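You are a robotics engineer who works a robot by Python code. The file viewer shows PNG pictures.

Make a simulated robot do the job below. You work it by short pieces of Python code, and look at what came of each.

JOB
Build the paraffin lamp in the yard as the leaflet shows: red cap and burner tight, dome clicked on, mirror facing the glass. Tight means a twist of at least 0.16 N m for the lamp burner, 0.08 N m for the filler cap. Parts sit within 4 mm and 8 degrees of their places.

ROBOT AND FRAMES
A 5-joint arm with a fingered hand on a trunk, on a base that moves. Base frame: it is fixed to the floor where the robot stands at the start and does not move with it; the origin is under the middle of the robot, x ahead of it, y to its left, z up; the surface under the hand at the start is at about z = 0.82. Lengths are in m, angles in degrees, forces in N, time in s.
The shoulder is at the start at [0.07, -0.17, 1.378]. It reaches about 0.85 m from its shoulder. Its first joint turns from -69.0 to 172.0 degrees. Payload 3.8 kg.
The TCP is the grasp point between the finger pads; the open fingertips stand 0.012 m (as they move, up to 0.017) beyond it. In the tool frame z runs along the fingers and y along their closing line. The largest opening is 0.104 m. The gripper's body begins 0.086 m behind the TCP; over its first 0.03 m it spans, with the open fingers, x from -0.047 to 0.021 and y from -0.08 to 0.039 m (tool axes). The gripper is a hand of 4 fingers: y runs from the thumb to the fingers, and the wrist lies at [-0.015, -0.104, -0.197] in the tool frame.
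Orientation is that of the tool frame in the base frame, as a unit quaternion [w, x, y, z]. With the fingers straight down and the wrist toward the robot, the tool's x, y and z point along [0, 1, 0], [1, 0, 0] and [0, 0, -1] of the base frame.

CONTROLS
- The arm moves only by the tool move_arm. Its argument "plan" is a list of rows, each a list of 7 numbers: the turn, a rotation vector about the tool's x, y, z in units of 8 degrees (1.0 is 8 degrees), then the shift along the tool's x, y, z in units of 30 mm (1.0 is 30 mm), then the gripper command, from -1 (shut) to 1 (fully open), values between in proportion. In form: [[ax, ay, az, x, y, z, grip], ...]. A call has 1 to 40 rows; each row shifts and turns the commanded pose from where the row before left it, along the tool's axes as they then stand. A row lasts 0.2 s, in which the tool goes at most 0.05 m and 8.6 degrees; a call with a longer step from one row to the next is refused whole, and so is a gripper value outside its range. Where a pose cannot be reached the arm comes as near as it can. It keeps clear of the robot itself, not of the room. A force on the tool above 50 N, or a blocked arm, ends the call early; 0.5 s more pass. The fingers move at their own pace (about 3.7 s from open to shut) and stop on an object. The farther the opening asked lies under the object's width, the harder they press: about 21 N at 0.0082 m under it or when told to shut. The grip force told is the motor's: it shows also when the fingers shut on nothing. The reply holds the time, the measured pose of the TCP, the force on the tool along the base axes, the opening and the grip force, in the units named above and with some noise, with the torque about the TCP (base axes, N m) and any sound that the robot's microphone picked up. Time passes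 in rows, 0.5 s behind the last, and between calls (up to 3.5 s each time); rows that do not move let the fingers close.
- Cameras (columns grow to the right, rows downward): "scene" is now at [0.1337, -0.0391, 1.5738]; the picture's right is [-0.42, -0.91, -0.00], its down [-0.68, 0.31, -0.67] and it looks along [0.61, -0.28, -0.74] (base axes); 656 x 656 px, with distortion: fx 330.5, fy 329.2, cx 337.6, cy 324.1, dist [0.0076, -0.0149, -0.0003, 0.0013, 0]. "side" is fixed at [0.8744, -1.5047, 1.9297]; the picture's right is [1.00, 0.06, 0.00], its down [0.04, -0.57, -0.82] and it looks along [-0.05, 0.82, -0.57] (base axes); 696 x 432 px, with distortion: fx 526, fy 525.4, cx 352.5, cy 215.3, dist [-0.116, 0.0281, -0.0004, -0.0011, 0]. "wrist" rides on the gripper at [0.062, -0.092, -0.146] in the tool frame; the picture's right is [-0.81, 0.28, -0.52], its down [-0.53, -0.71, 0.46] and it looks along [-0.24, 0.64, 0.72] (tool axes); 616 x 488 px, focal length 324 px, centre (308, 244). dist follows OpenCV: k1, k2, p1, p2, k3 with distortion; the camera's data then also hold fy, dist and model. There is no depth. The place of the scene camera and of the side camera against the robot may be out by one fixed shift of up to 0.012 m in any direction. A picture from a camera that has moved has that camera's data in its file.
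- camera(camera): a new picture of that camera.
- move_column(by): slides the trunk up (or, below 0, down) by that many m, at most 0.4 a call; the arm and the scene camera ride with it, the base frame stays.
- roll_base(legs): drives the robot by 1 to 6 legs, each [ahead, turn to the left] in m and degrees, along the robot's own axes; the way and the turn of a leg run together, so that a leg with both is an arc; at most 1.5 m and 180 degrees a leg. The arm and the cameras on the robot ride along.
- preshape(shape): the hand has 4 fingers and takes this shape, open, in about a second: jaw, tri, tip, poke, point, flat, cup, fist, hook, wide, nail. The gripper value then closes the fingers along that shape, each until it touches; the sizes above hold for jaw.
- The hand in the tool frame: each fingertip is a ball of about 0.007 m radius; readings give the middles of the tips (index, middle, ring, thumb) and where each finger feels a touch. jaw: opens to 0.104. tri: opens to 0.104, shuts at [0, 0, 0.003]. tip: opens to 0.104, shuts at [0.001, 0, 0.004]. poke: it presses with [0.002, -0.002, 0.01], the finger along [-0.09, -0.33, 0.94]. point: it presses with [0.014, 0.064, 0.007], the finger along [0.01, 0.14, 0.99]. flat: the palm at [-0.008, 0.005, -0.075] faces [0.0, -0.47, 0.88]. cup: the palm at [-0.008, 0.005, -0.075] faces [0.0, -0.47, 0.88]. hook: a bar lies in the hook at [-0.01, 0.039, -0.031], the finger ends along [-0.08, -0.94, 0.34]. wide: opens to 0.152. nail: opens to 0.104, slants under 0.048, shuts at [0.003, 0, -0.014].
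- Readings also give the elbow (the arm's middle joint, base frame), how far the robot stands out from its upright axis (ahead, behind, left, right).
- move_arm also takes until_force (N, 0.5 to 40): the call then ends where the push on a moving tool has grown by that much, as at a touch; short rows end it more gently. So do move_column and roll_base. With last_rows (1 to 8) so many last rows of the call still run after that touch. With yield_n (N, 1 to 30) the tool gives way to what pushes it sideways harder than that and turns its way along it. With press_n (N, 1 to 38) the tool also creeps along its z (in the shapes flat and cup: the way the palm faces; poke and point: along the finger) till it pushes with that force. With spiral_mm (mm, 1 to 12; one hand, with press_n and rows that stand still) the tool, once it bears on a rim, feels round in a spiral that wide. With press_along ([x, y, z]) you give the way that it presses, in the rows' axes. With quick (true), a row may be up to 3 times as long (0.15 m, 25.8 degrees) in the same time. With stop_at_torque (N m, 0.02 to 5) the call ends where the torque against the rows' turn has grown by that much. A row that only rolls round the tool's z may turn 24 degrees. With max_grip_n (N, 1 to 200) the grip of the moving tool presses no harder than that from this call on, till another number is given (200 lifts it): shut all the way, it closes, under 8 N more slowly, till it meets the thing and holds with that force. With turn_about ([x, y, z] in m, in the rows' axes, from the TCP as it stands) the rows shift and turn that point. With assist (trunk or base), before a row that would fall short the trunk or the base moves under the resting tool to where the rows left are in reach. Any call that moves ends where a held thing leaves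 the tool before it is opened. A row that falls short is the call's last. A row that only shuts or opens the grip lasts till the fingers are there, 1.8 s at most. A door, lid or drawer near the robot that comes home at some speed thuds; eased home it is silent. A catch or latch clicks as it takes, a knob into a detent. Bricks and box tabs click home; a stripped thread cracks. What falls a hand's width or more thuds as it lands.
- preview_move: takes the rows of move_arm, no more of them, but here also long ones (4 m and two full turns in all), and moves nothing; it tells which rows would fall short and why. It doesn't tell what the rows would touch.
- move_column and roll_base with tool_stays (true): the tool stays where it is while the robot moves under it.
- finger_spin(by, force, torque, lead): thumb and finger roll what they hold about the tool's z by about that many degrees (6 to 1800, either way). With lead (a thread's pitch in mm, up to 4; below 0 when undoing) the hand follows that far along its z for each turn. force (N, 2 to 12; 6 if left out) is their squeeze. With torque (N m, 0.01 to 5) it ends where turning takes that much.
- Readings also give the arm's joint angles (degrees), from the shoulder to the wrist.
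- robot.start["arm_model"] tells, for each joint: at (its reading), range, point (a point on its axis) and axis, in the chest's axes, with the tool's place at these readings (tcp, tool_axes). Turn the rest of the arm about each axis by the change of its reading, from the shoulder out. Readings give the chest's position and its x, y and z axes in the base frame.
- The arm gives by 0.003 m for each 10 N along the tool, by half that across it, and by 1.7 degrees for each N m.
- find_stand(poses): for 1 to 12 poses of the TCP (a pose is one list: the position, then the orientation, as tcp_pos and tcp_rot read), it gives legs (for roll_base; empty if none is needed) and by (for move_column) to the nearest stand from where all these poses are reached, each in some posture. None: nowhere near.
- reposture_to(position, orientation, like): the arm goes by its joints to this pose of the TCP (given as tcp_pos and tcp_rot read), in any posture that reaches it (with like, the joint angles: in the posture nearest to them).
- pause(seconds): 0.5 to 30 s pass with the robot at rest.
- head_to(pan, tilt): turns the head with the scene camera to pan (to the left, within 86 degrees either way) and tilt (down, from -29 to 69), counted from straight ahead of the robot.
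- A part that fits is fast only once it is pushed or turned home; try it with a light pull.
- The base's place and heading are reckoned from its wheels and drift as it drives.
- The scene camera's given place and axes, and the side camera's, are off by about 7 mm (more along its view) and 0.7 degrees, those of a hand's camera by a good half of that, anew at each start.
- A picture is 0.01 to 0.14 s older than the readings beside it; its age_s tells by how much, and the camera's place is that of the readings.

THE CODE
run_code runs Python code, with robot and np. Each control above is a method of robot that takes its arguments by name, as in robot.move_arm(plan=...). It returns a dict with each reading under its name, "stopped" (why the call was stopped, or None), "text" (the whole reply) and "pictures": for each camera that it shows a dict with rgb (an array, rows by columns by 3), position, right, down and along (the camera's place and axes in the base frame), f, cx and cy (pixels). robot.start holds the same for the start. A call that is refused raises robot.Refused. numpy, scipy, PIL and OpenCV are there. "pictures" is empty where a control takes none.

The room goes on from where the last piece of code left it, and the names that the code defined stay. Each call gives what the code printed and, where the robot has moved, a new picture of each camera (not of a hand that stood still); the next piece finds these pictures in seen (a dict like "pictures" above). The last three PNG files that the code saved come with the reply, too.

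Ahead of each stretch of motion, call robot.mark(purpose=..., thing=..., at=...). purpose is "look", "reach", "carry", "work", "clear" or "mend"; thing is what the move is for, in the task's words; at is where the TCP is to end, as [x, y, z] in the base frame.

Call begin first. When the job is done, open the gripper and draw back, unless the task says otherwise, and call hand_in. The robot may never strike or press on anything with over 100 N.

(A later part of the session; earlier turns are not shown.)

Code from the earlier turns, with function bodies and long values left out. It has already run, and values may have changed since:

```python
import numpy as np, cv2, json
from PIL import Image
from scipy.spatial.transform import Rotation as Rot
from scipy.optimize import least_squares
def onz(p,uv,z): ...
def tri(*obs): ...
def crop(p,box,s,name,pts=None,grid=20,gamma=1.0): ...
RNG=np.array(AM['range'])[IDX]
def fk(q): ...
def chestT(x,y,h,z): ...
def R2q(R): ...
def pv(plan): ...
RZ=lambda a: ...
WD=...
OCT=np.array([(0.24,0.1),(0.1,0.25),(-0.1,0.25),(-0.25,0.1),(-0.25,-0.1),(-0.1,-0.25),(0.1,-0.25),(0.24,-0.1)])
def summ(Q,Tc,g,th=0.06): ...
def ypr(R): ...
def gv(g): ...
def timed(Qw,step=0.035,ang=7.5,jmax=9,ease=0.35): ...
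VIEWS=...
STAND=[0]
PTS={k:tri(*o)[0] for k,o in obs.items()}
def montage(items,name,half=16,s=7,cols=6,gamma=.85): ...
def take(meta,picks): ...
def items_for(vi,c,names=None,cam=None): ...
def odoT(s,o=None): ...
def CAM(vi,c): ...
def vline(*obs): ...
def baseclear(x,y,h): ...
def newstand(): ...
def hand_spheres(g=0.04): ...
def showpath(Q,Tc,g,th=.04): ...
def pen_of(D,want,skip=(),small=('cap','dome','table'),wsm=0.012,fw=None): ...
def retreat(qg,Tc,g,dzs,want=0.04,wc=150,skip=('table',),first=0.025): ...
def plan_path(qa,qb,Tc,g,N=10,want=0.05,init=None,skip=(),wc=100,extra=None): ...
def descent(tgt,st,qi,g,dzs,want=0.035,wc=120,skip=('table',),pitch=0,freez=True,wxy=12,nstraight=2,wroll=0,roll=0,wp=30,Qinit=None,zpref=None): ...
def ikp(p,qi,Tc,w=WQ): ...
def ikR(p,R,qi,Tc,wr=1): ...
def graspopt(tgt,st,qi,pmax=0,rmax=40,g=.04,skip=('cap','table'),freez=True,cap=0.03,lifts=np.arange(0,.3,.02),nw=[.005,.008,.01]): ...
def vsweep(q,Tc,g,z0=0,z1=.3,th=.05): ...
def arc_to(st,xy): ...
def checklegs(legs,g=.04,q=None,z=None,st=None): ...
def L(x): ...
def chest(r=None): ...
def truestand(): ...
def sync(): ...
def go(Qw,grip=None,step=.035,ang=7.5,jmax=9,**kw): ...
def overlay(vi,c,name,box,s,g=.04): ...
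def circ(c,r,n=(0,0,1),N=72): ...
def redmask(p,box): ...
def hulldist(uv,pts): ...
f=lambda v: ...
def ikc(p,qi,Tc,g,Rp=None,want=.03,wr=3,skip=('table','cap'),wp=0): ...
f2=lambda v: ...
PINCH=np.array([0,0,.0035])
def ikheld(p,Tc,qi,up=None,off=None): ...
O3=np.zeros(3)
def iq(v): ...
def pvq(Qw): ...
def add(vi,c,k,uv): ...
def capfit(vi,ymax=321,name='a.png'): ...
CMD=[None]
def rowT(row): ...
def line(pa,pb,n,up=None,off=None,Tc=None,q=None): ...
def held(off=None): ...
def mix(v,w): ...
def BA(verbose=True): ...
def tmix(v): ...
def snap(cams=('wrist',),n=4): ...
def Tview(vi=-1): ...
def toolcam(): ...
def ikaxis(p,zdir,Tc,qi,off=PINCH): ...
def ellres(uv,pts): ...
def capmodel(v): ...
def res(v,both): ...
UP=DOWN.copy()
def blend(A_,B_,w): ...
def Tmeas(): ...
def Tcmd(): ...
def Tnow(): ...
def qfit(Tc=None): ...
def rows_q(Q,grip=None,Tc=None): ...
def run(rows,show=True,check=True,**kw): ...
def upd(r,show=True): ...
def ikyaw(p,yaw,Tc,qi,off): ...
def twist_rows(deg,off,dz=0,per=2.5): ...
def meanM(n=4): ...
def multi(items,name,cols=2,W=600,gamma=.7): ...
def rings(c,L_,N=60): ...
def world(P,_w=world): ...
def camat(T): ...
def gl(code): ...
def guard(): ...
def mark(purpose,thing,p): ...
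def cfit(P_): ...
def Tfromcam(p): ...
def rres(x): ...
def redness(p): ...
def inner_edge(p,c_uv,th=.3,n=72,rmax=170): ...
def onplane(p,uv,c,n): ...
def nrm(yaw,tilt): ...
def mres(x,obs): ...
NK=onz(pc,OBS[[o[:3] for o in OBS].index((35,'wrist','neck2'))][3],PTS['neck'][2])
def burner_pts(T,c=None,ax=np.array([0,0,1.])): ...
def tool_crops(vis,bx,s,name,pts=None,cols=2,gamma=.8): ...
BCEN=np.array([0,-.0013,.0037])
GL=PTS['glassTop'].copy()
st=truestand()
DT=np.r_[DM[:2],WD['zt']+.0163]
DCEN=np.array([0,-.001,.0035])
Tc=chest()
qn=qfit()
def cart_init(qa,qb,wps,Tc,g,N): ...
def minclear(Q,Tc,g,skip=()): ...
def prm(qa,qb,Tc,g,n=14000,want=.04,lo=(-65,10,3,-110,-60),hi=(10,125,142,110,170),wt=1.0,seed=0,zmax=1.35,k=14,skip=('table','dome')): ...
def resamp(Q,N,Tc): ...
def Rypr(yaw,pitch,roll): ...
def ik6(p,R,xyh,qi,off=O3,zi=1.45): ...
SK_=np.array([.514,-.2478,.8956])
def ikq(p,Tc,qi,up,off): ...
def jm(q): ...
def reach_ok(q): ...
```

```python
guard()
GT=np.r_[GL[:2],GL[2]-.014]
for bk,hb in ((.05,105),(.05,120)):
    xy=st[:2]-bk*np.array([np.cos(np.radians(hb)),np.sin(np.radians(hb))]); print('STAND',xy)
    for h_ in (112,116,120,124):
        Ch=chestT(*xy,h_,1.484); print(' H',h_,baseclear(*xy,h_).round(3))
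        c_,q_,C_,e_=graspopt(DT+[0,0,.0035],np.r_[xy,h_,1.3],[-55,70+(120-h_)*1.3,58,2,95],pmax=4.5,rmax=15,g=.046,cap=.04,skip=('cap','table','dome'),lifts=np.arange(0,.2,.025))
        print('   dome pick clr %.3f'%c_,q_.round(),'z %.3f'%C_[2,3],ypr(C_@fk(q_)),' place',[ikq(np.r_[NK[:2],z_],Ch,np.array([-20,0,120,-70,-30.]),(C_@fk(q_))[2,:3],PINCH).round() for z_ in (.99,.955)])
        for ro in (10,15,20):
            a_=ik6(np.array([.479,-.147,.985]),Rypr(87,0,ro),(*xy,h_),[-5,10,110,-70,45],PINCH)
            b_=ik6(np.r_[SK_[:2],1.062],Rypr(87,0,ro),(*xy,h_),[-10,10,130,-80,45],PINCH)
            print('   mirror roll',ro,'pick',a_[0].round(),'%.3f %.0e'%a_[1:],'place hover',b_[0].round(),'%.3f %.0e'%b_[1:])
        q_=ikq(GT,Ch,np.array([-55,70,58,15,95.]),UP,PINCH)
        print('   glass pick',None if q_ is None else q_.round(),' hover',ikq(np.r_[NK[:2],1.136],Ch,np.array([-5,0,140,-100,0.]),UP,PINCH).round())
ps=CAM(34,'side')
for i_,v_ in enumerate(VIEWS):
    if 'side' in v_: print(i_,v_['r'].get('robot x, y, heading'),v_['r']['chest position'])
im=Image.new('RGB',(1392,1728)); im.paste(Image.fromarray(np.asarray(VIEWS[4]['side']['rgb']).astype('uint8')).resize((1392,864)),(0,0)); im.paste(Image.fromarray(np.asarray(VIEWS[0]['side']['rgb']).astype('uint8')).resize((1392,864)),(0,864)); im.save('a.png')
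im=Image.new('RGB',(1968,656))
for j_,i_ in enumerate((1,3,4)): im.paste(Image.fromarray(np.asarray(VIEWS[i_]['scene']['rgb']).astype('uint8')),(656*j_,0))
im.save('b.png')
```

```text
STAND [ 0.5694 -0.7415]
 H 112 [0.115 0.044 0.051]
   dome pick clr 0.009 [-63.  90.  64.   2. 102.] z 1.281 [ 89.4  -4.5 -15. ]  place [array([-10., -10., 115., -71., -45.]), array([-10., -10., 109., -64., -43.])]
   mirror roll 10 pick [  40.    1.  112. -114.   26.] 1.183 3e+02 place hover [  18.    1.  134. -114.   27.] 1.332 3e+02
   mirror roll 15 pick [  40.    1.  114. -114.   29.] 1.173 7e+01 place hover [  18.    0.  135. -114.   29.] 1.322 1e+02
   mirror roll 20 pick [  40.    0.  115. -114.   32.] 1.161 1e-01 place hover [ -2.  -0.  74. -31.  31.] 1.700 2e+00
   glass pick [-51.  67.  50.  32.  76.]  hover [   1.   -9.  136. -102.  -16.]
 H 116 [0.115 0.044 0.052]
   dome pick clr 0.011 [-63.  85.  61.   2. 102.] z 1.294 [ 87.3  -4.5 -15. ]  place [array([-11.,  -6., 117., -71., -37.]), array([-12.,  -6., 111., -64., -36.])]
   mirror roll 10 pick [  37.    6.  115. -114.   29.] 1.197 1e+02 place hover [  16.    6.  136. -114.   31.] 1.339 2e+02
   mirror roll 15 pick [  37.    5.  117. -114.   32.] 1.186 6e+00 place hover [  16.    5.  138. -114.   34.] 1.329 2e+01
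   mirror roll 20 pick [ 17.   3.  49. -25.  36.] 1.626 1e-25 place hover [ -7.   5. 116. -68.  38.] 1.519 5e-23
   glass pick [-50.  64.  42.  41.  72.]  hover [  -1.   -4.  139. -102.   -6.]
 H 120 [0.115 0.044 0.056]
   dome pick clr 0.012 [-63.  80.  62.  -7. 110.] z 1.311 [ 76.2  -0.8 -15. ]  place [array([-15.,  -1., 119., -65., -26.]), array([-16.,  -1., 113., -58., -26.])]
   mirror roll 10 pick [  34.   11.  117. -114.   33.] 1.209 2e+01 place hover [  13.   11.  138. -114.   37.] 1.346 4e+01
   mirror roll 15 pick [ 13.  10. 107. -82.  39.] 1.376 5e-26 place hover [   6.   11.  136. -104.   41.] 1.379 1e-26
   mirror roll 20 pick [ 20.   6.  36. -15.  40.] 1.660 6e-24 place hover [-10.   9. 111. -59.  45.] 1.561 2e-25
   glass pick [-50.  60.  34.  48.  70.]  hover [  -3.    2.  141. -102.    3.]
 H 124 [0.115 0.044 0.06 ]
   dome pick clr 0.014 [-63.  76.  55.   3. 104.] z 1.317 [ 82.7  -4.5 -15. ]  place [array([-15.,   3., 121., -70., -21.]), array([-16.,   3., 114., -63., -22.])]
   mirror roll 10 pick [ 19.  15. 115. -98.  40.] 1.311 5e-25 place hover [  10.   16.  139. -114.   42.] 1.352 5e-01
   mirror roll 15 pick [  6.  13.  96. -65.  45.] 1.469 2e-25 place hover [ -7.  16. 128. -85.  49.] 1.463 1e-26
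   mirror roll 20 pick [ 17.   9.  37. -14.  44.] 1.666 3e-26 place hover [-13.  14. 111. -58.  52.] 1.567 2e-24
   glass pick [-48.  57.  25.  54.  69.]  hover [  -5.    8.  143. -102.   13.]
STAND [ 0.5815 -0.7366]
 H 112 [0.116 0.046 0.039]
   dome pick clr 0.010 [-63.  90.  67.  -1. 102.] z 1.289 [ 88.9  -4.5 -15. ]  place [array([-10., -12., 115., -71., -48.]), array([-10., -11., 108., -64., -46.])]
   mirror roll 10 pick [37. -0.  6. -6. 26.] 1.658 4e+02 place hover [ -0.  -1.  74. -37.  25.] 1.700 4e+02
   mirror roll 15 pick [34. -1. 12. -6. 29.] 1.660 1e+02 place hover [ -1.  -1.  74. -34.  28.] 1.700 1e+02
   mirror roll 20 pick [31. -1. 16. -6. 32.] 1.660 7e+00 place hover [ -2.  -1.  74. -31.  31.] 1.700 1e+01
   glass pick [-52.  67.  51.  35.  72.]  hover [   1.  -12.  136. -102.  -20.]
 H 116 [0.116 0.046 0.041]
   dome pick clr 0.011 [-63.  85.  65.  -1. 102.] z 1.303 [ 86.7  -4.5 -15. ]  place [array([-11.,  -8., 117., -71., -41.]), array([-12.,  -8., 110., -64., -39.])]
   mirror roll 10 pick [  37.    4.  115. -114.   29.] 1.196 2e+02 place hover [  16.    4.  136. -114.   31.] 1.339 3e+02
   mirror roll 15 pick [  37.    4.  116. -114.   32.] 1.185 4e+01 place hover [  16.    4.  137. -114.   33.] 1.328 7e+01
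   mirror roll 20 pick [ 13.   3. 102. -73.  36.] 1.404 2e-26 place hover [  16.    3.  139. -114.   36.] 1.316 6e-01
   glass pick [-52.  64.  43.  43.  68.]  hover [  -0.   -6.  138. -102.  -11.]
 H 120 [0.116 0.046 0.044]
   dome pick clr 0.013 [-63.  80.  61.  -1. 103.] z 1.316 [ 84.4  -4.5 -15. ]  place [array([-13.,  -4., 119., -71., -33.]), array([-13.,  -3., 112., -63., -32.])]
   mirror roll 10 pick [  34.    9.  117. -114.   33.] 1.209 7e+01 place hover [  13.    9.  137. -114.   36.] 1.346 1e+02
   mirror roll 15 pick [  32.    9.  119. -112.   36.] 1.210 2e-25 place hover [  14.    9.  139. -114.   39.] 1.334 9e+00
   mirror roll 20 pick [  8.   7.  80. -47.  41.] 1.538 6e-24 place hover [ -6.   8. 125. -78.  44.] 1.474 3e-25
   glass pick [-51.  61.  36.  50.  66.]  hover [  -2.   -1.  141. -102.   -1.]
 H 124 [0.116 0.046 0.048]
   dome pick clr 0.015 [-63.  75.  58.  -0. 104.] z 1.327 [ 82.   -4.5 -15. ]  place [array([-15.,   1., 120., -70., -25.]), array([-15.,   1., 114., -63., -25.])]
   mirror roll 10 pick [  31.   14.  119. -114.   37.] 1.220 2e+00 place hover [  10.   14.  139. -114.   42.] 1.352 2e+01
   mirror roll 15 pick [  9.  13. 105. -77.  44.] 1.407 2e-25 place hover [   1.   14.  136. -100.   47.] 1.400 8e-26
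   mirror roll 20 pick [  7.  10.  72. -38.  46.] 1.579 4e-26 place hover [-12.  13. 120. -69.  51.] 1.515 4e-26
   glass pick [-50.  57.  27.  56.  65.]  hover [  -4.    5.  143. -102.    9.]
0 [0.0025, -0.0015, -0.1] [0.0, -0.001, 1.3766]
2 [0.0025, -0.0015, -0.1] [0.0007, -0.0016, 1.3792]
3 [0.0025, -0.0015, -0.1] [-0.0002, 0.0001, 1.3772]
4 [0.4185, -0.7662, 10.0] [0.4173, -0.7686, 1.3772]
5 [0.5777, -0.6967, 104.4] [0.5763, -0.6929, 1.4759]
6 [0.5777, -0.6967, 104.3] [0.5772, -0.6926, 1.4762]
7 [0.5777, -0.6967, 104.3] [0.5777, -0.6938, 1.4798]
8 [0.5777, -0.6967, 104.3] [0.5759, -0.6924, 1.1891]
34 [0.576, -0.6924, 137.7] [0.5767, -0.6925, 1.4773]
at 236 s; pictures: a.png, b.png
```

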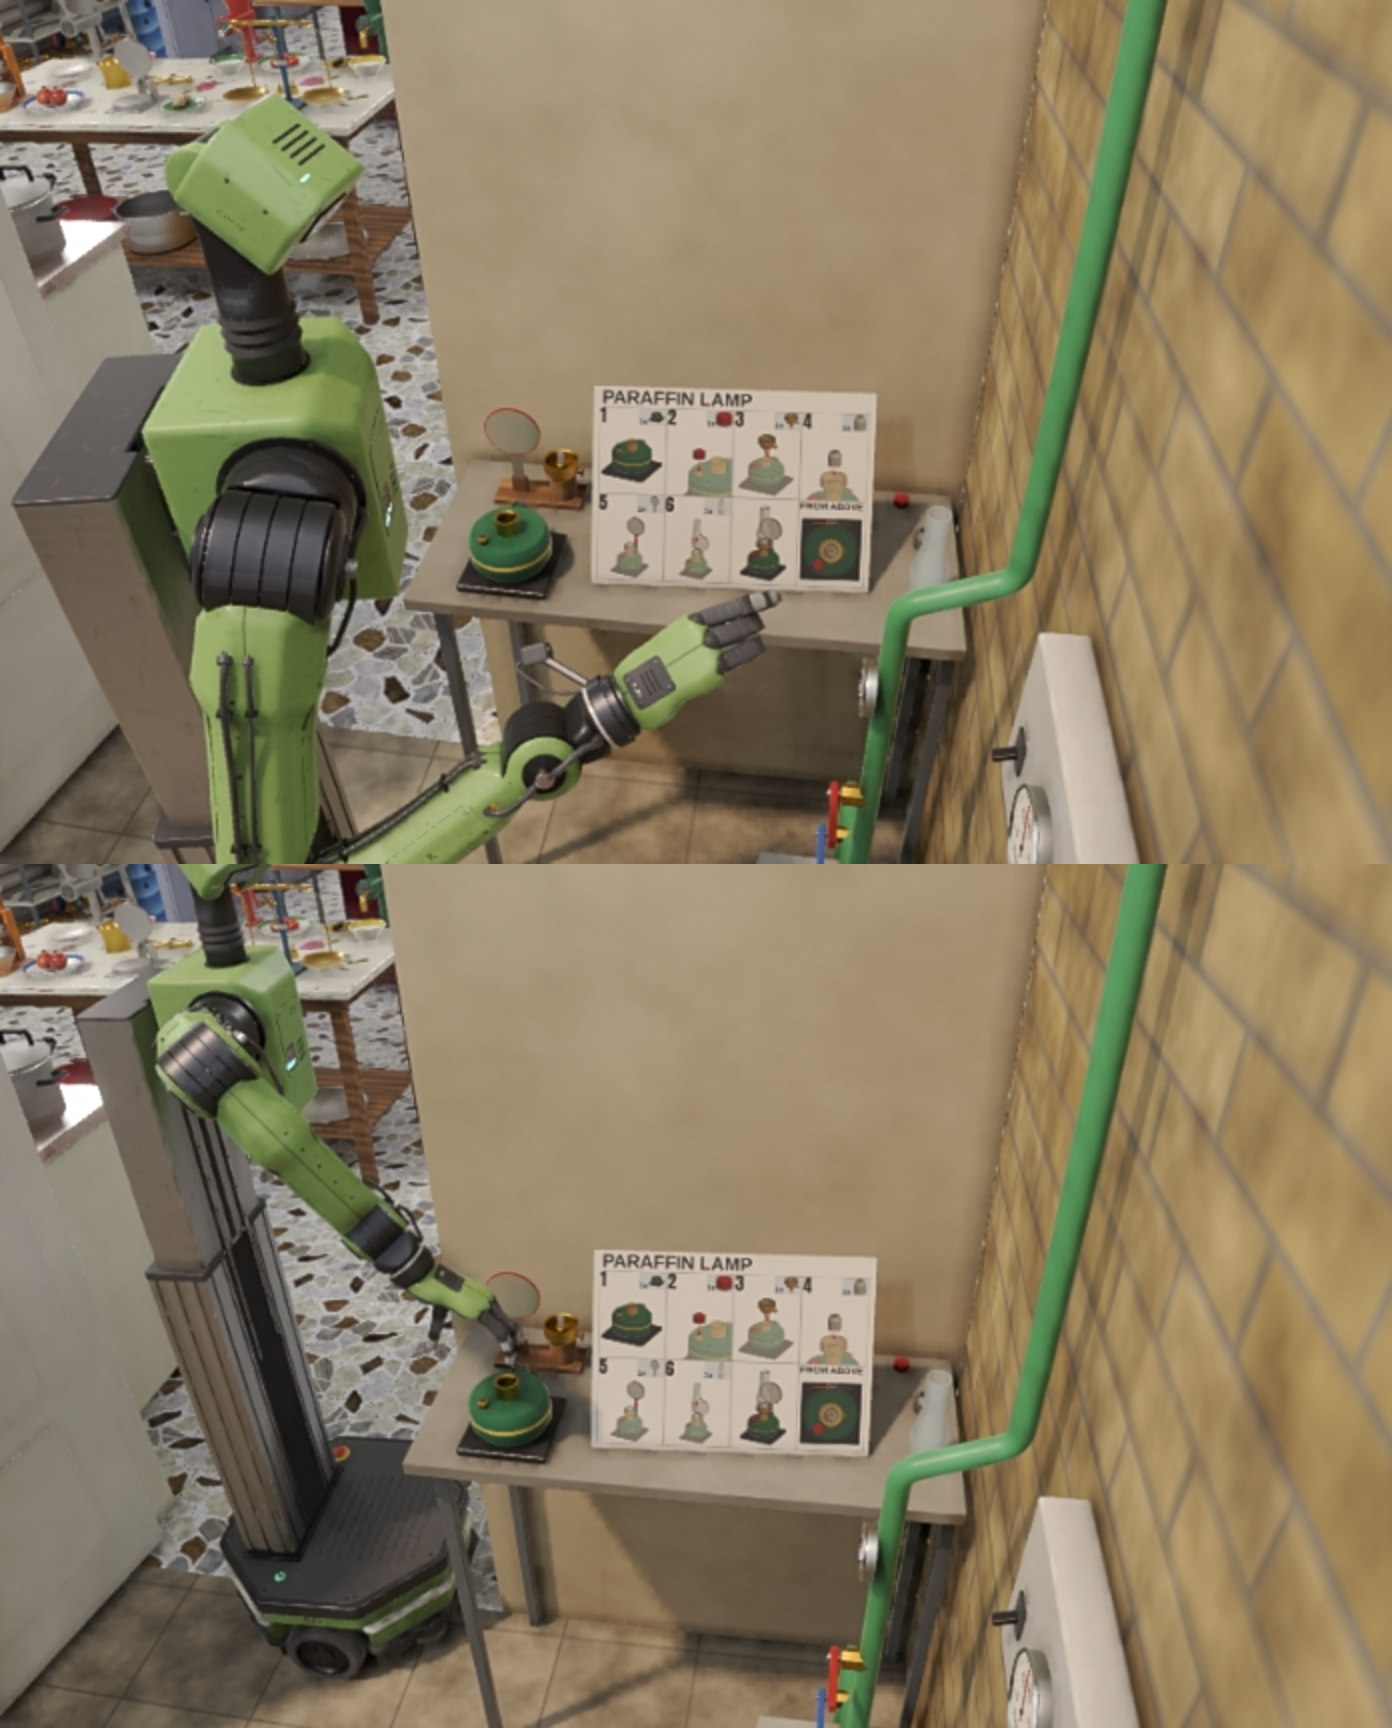

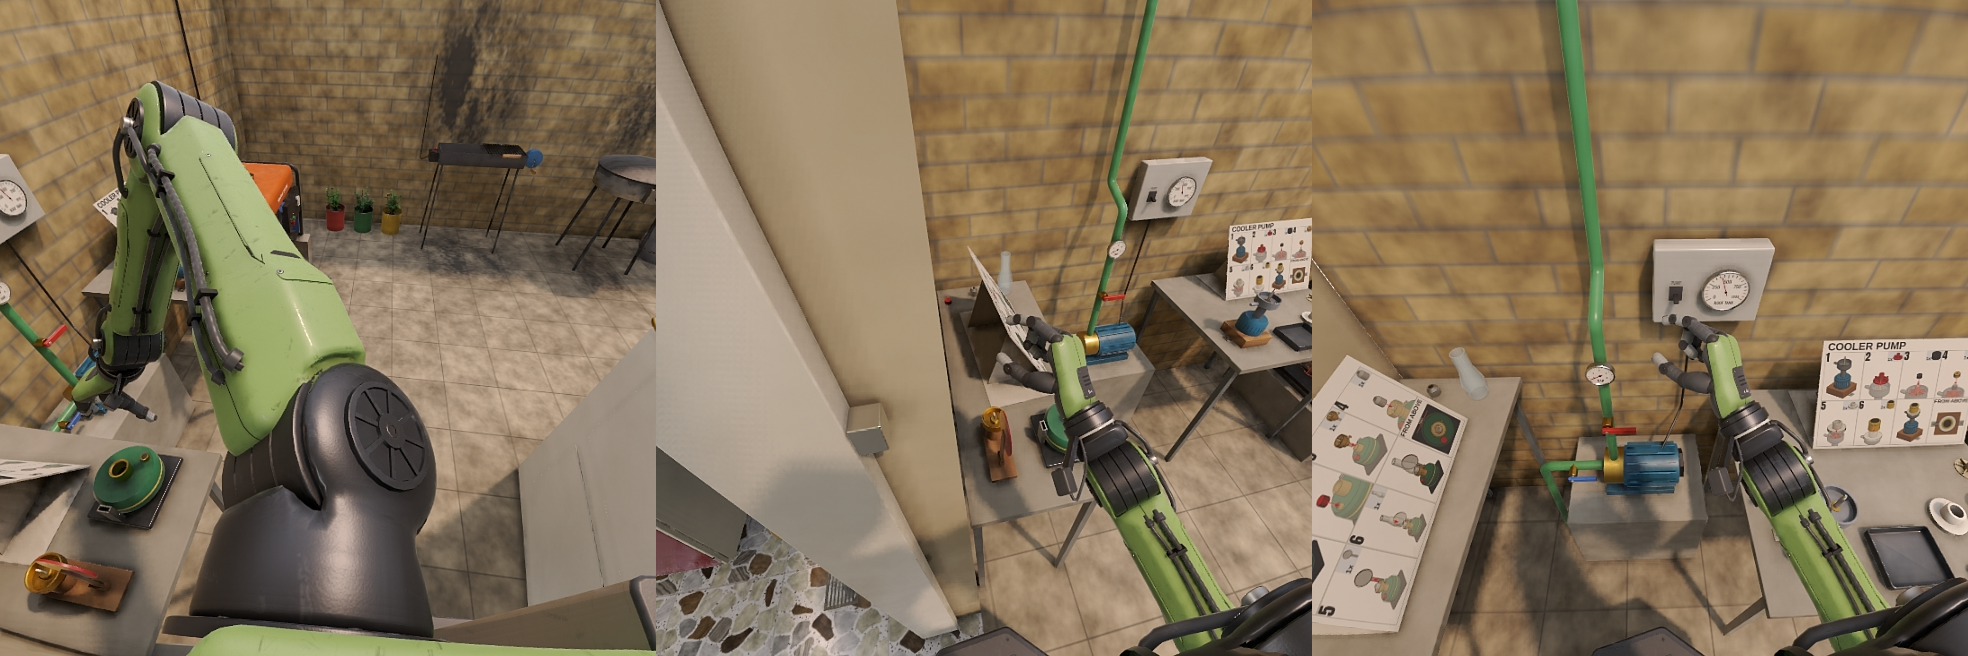

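```python
def inrobot(p,x,y,h):
    R=RZ(-h); return dict(p,position=R@(p['position']-[x,y,0]),right=R@p['right'],down=R@p['down'],along=R@p['along'])
s0=inrobot(CAM(0,'side'),0,0,0); s34=inrobot(CAM(34,'side'),*st[:3])
print('rim rear right',tri((s0,(73.3,204.3)),(s34,(326,353))))
print('top rear right',tri((s0,(39,76.5)),(s34,(308,170))))
c3=CAM(3,'scene'); c4=CAM(4,'scene')
print('t2 NW corner',tri((c3,(1237-656,372)),(c4,(1769-1312,617))))
print('t2 leg foot',tri((c3,(1168-656,458)),(c4,(1721-1312,645))))
print('plinth',onz(c4,(1569-1312,560),0),onz(c4,(1700-1312,553),0))
im=Image.new('RGB',(1500,750))
crop(c3,(490,340,640,490),5,'/tmp/t.bmp'); im.paste(Image.open('/tmp/t.bmp'),(0,0)); crop(c4,(360,506,510,656),5,'/tmp/t.bmp'); im.paste(Image.open('/tmp/t.bmp'),(750,0)); im.save('a.png')
```

```text
rim rear right (array([-0.1624, -0.1335,  0.96  ]), [array([-0.1,  0. ]), array([-0.1, -0. ])])
top rear right (array([-0.1112, -0.1565,  1.4264]), [array([ 1.2, -0.6]), array([2. , 0.5])])
t2 NW corner (array([ 0.6143, -1.0145,  0.7244]), [array([1. , 0.4]), array([-1.1, -1.5])])
t2 leg foot (array([ 0.6173, -1.0123,  0.0976]), [array([1.7, 1.1]), array([-1.6, -2.6])])
plinth [ 0.913  -0.4881  0.    ] [ 0.8926 -1.0143  0.    ]
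at 236 s; pictures: a.png
```

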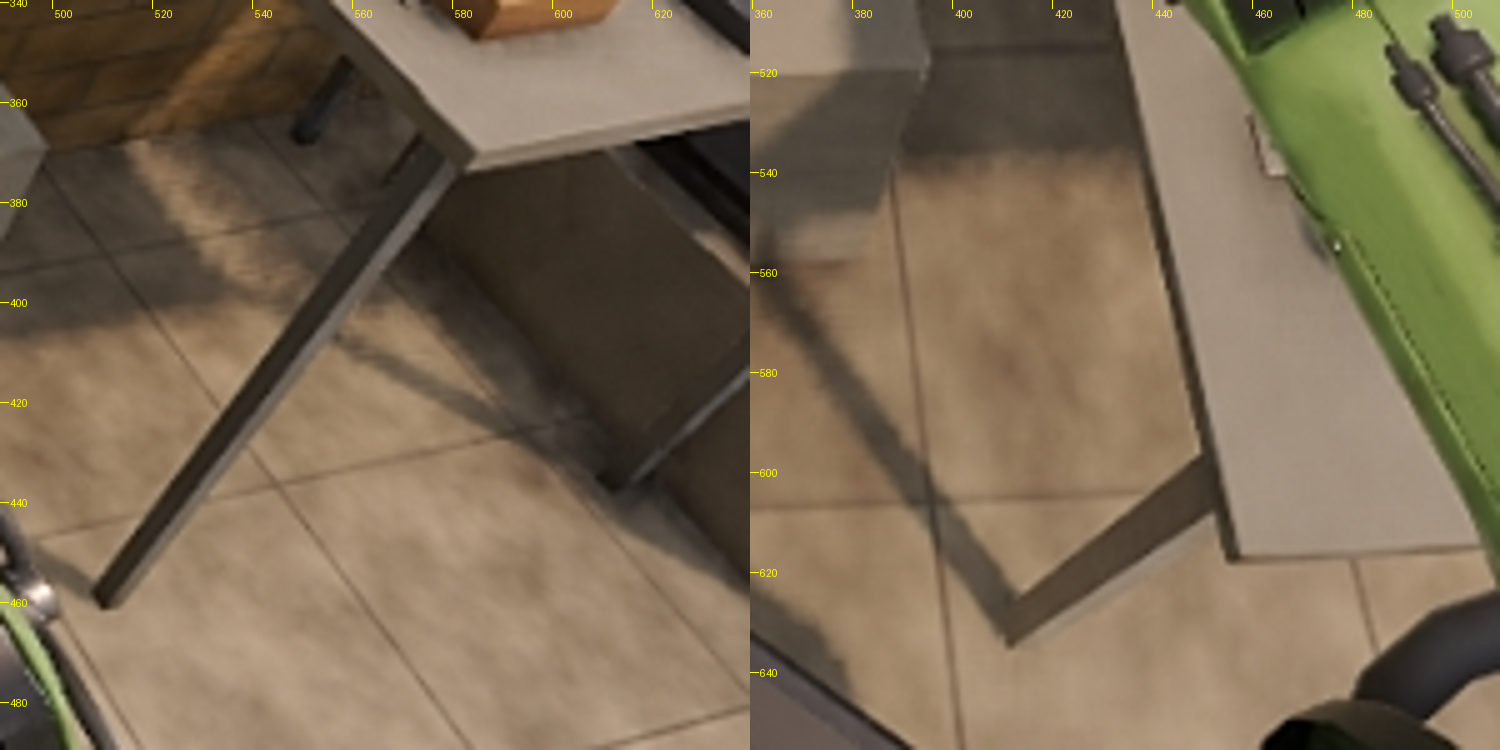

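```python
guard(); Tc=chest(); qn=qfit(); pn=held(BCEN)
q1=ikheld(pn+[0,0,.03],Tc,qn,Rypr(120,0,3)[2],BCEN); q2=ikheld(pn+[0.008,-.004,.07],Tc,q1,Rypr(120,-1,-3)[2],BCEN)
mark('clear','lamp burner',(Tc@fk(q2))[:3,3])
rws=[[0,0,0,0,0,0,gv(.07)]]+rows_q(timed(np.array([qn,q1,q2]),step=.03),gv(.07))
r=run(rws); snap(('scene','wrist'),n=6)
legs=[[0,float(112-truestand()[2])]]
print(checklegs(legs,.07))
pts=np.r_[rings(NK,[(.9505,.029),(.9505,.0255),(.946,.0075),(.938,.0096),(.894,.0565)],N=36)]
multi([(48,'wrist',NK+[0,0,.02],60,pts),(48,'wrist',NK+[0,0,.02],60,None)],'a.png',W=800)
```

```text
{'stopped': None, 't': 239.2, 'wrist_force': [-1.0, 0.5, 0.0], 'ft_torque': [0.02, -0.01, 0.01], 'finger_gap': 0.0706, 'gripper_force': 0.0, 'fingertips': [[-0.0001, 0.042, 0.0046], [-0.0085, -0.0043, -0.0475], [-0.0244, -0.0071, -0.0553], [-0.0013, -0.0427, 0.003]], 'joint angles': [-39.6, 29.1, 0.0, 135.6, 0.0, -63.0, 34.4], "joints allow a turn about the tool's z of": [0.0, 0.0]}
   map tcp [ 0.5177 -0.3184  1.013 ] [129.2  -1.1  -3.1] err [-0.7  1.2  0.2]
view 48
end [  0.5565  -0.6932 112.    ] base [0.0663 0.0944 0.0664] {'leaf': (0.028, 7, 8), 'prop': (0.053, 10, 8), 'pipe': (0.084, 10, 31), 'tank': (0.05, 1, 8)}
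[ 0.6946 -0.3422  1.0134]
at 239 s; pictures: scene, wrist, side, a.png
```

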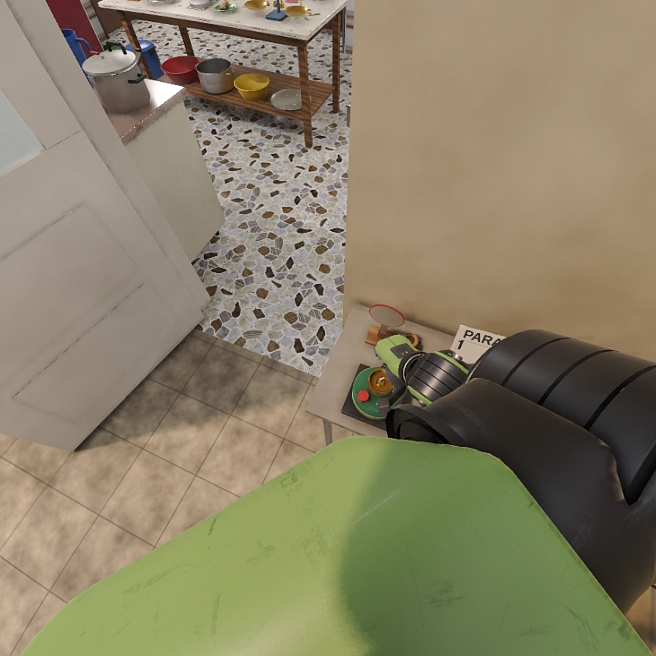

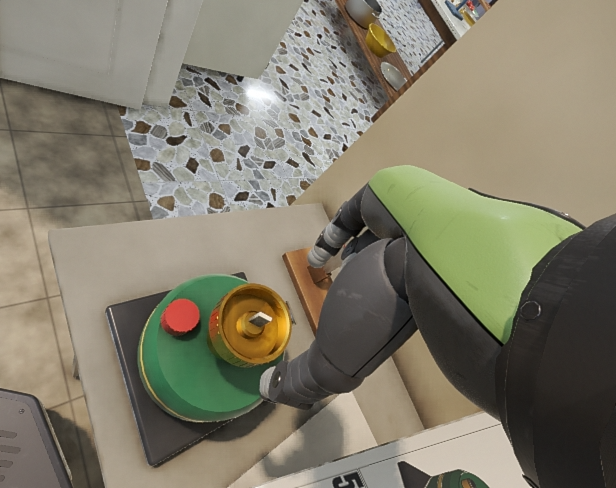

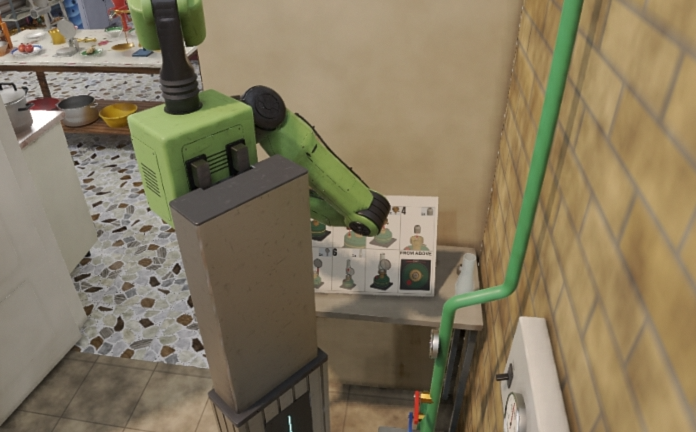

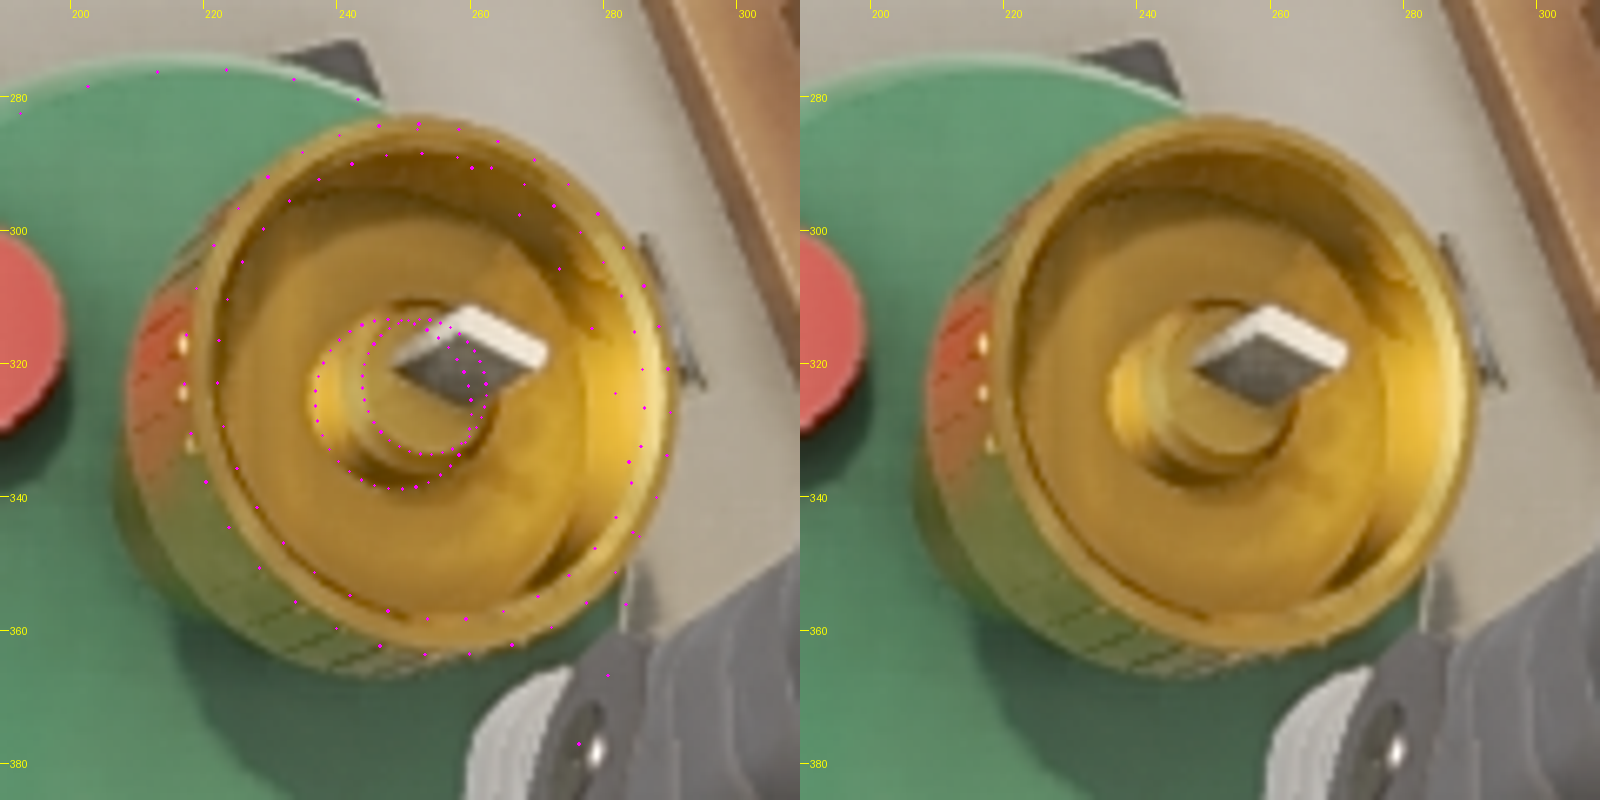

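```python
mark('reach','dome',DT)
r=upd(robot.roll_base(legs=legs)); CMD[0]=None; newstand()
snap(('scene','wrist','side'),n=6); print(truestand())
PTS['wick2']=np.r_[NK[:2],.9655]; add(48,'wrist','wick2',(265.5,315.7))
its=items_for(48,'scene',['wick2'],CAM(48,'scene'))
for c_ in ('scene','wrist'): its+=items_for(49,c_,['wick2','leafTL','leafTR','leafBL','leafBR','leafbase','tableSW','dome','glassTop','sock2'],CAM(49,c_))
meta=montage(its,'a.png',half=16,s=8,cols=6)
```

```text
{'stopped': None, 't': 241.2, 'wrist_force': [0.3, -0.1, -0.3], 'ft_torque': [0.0, 0.06, 0.02], 'finger_gap': 0.0706, 'gripper_force': 0.1, 'fingertips': [[-0.0001, 0.042, 0.0046], [-0.0085, -0.0043, -0.0475], [-0.0244, -0.0071, -0.0553], [-0.0013, -0.0427, 0.003]], 'joint angles': [-39.5, 29.3, 0.0, 135.4, 0.0, -62.7, 34.6]}
view 49
[  0.5568  -0.6951 111.9253   1.4776]
at 241 s; pictures: scene, wrist, side, a.png
```

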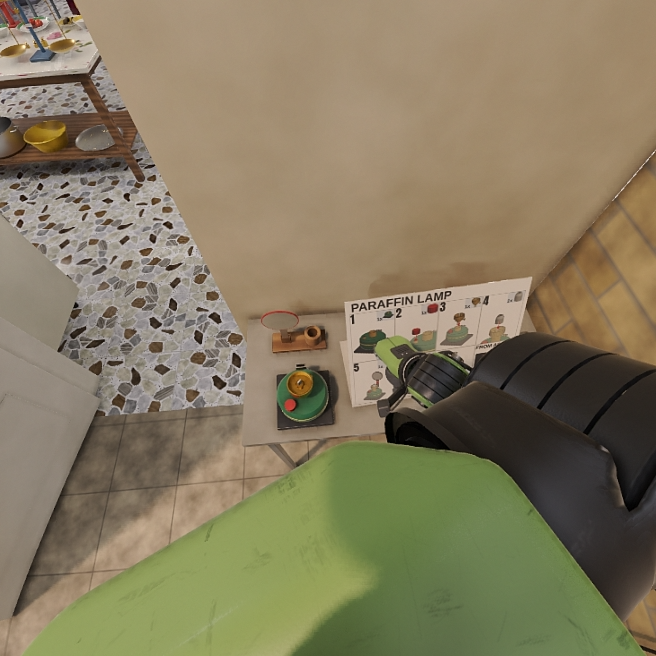

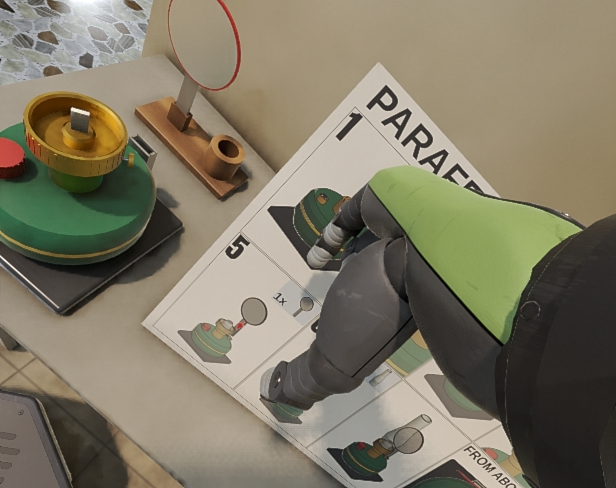

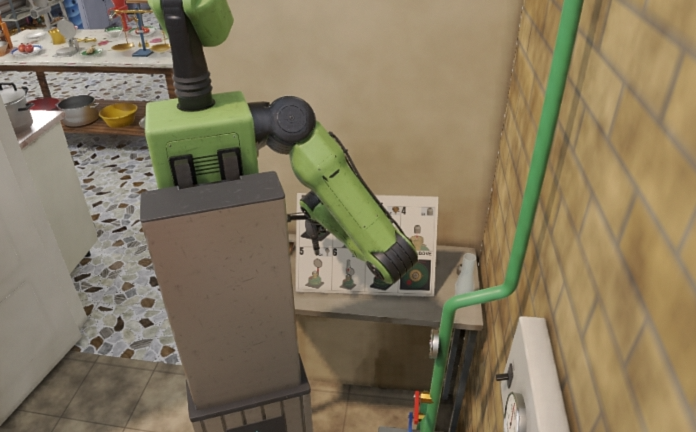

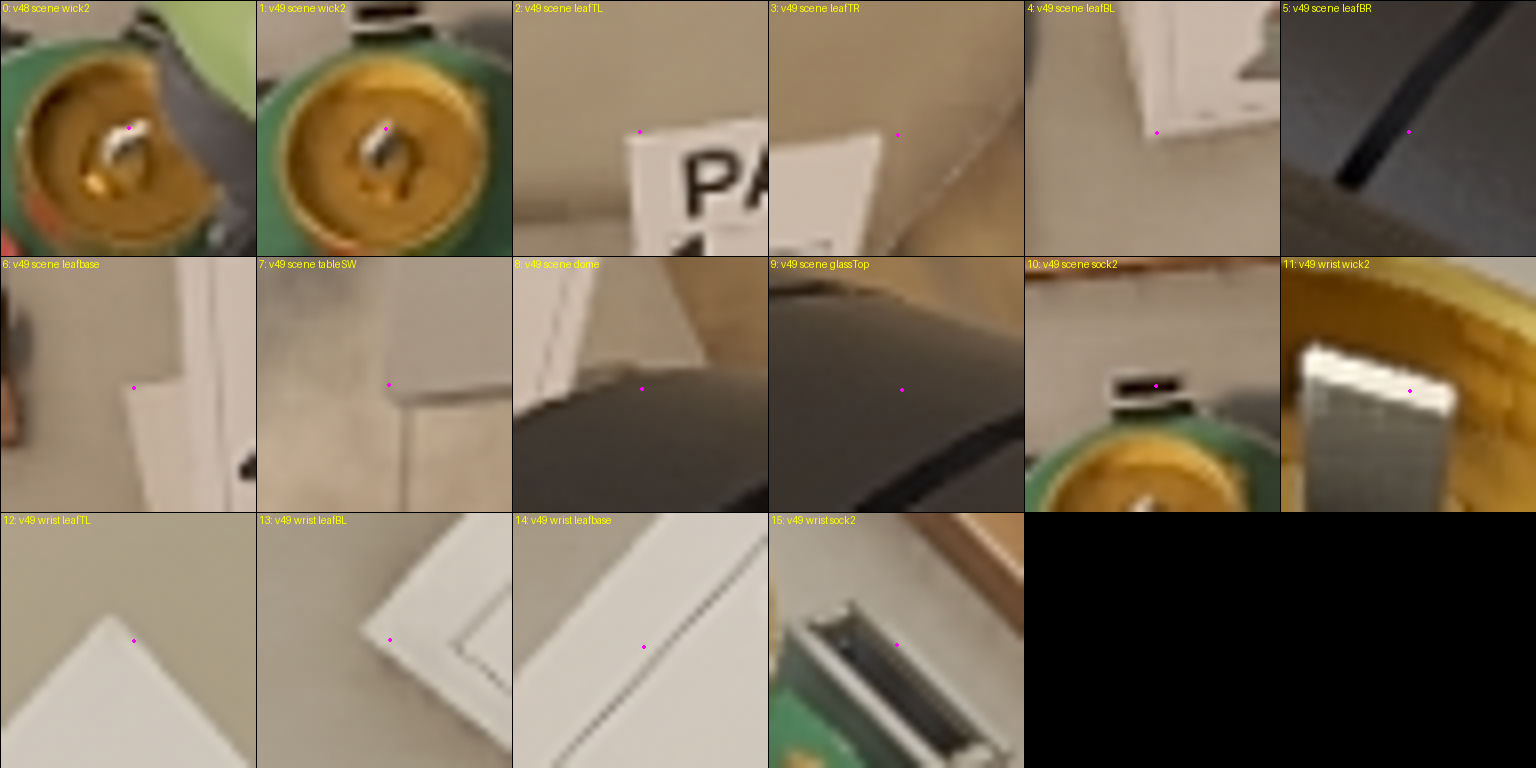

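```python
take(meta,{0:(125,137),1:(378,135),2:(626,135),3:(882,133),4:(1146,139),6:(122,387),10:(1146,388),11:(1378,379),12:(109,612),13:(358,629),15:(899,685)})
BA(['wick2','sock2','dome','glassTop','leafTR','leafBR']); sync(); st=truestand(); print(st); Tc=chest()
DM=PTS['dome'].copy(); DT=np.r_[DM[:2],WD['zt']+.0163]; print(WD['zt'])
c_,q_,C_,e_=graspopt(DT+[0,0,.0035],np.r_[st[:3],1.3],[-62,84,67,-4,102],pmax=4.5,rmax=15,g=.046,cap=.04,skip=('cap','table','dome'),lifts=np.arange(0,.2,.025))
DUP=(C_@fk(q_))[2,:3].copy(); DZ=st[3]-C_[2,3]
qd=ikheld(DT+[0,0,DZ],Tc,q_,DUP,DCEN); print(c_,qd,DZ,vsweep(qd,Tc,.046,-DZ,0))
qn=qfit()
def tiltpen(Q,T): return 3*np.maximum(T[::2,2,2]+.9,0)
best=None
for zz in (1.06,1.12):
    init=cart_init(qn,qd,[(.85,-.32,zz-.02),(1.0,-.28,zz),(1.11,-.24,zz)],Tc,.05,10)
    Qp,cost=plan_path(qn,qd,Tc,.05,N=10,want=.042,wc=150,init=init,extra=tiltpen); print(cost)
    if best is None or cost<best[0]: best=(cost,Qp)
Qp=best[1]; showpath(Qp,Tc,.05,.05); Qs=timed(Qp); print(len(Qs),summ(Qs,Tc,.05,.06)); print(pv(rows_q(Qs)))
crop(CAM(49,'wrist'),(0,70,180,230),7,'a.png')
```

```text
wrist [ 3.6 -1.2 -6.6] [0.32 0.01 0.27] +- [0.6 0.5 0.7] [0.06 0.06 0.06]
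odo 4 [-17.4   0.4] 1.43 +- [1.6 1.1 2.3]
dome [ 1.1449 -0.225   0.8526] [1.3 1.  1.2]
glassTop [ 1.1387 -0.3458  0.9847] [1.5 1.  1. ]
leafTR [ 1.0495 -0.1922  1.086 ] [1.3 0.9 0.8]
leafBR [ 1.0528 -0.3436  0.8246] [1.5 1.  1.3]
sock2 [ 0.515  -0.246   0.8929] [0.9 1.1 1.6]
wick2 [ 0.512  -0.3134  0.9639] [1.  1.  1.4]
cost 125.8 rms 0.41 []
[  0.5588  -0.6941 111.7719   1.4776]
0.8180974329746072
0.014417748179557308 [-61.5547  83.7622  66.7365  -2.1787  98.3562] 0.1686297621221502 {'leaf': (0.022, 0, 23), 'ewall': (0.044, 0, 17), 'glass': (0.014, 0, 1), 'dome': (0.008, 0, 22), 'table': (0.006, 0, 8)}
26.56661935512621
21.89307072703039
[-40.  29. 135. -63.  35.] [ 0.699 -0.342  1.012] [101.6  -1.   -3. ] {'leaf': (0.049, 8)}
[-42.  38. 132. -67.  36.] [ 0.759 -0.347  0.998] [102.   -7.1 -12.2] {'leaf': (0.046, 8)}
[-44.  46. 129. -71.  39.] [ 0.822 -0.351  0.991] [100.1 -12.7 -21.3] {'leaf': (0.044, 7)}
[-47.  53. 124. -74.  41.] [ 0.89  -0.353  0.991] [ 95.9 -17.2 -30.6] {'leaf': (0.044, 7)}
[-49.  59. 118. -77.  45.] [ 0.96  -0.351  0.998] [ 89.9 -19.4 -39.9] {'leaf': (0.044, 6), 'prop': (0.048, 6)}
[-52.  65. 111. -78.  50.] [ 1.03  -0.346  1.012] [ 83.5 -18.8 -49. ] {'leaf': (0.043, 6), 'prop': (0.05, 6)}
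[-56.  71. 103. -75.  56.] [ 1.095 -0.335  1.026] [ 79.2 -15.6 -56. ] {'leaf': (0.042, 6), 'glass': (0.041, 8)}
[-59.  75.  94. -66.  63.] [ 1.147 -0.315  1.031] [ 78.5 -11.5 -57.6] {'leaf': (0.04, 5), 'glass': (0.046, 22)}
[-60.  79.  85. -50.  72.] [ 1.169 -0.279  1.022] [ 82.2  -8.1 -50.2] {'leaf': (0.042, 5), 'ewall': (0.039, 8), 'glass': (0.041, 22)}
[-61.  82.  77. -28.  84.] [ 1.164 -0.245  1.007] [ 85.3  -5.2 -34.8] {'leaf': (0.042, 4), 'ewall': (0.041, 17), 'glass': (0.049, 22)}
[-62.  84.  67.  -2.  98.] [ 1.144 -0.224  1.006] [ 85.1  -4.5 -15. ] {'leaf': (0.048, 4), 'ewall': (0.044, 17)}
24 {'leaf': (0.04, 14, 5), 'prop': (0.045, 10, 6), 'ewall': (0.038, 17, 8), 'glass': (0.04, 13, 8)}
every row is in reach
at 241 s; pictures: scene, wrist, side, a.png
```

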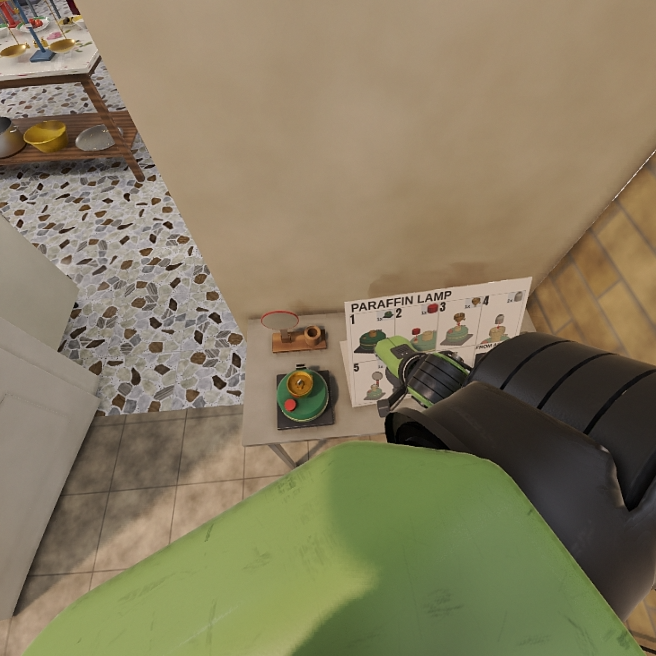

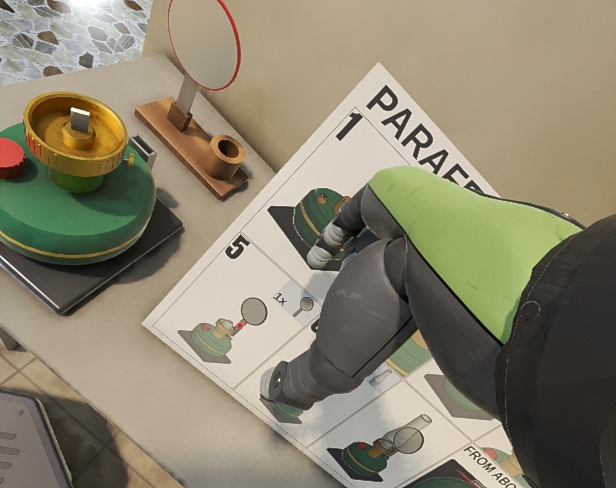

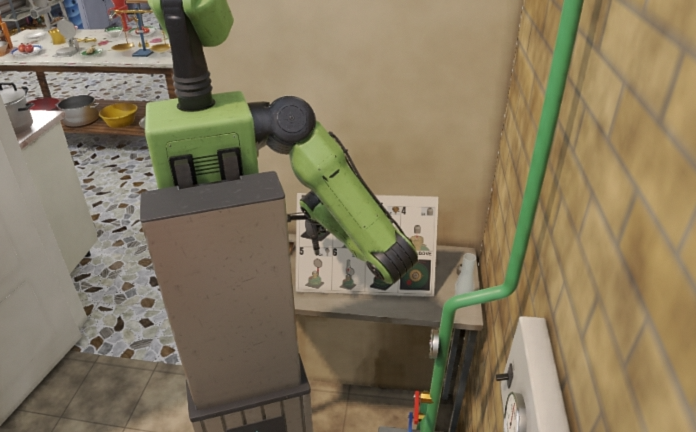

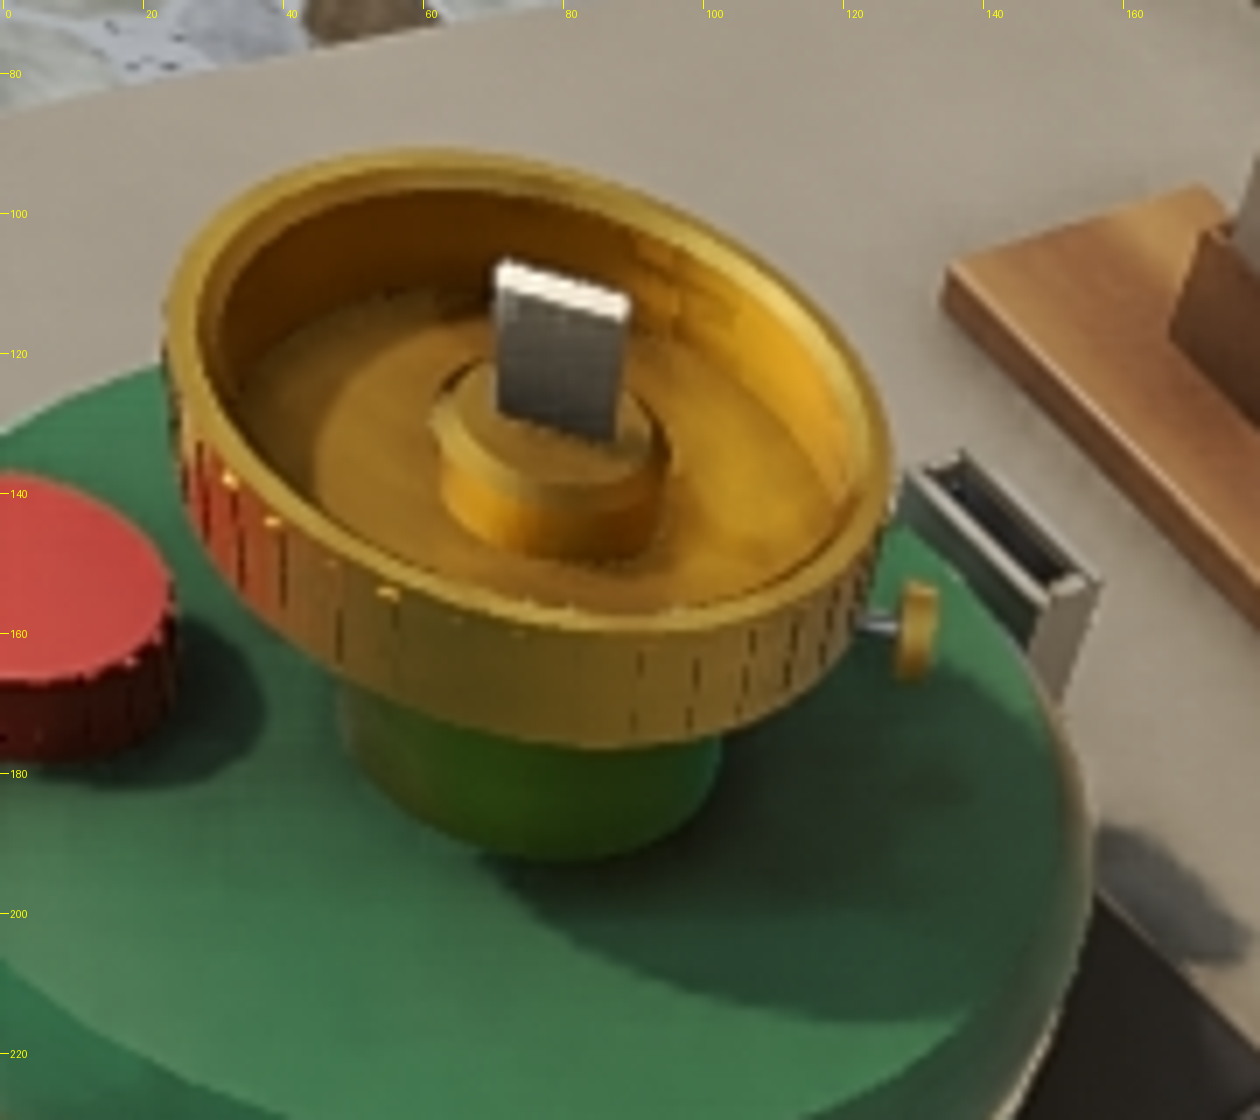

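```python
mark('reach','dome',DT); QPD=Qp.copy()
r=run(rows_q(Qs,gv(.048)))
snap(('scene','wrist','side'),n=6)
its=[]
for c_ in ('scene','wrist'): its+=items_for(50,c_,['wick2','leafTL','leafTR','leafBL','leafBR','dome','glassTop','tableNE','sheetNE','sock2'],CAM(50,c_))
meta=montage(its,'a.png',half=20,s=7,cols=5)
```

```text
{'stopped': None, 't': 246.3, 'wrist_force': [0.1, 0.4, 0.4], 'ft_torque': [-0.03, 0.01, 0.0], 'finger_gap': 0.0476, 'gripper_force': 0.0, 'fingertips': [[-0.0007, 0.0311, 0.0038], [-0.0085, -0.0043, -0.0475], [-0.0244, -0.0071, -0.0553], [-0.0002, -0.0322, 0.0039]], 'joint angles': [-62.1, 84.2, 0.0, 66.9, 0.0, -2.3, 99.0], "joints allow a turn about the tool's z of": [10.0, 0.0]}
   map tcp [ 1.1433 -0.222   1.007 ] [ 85.   -4.8 -15.2] err [-0.7  1.7  0.7]
view 50
at 246 s; pictures: scene, wrist, side, a.png
```

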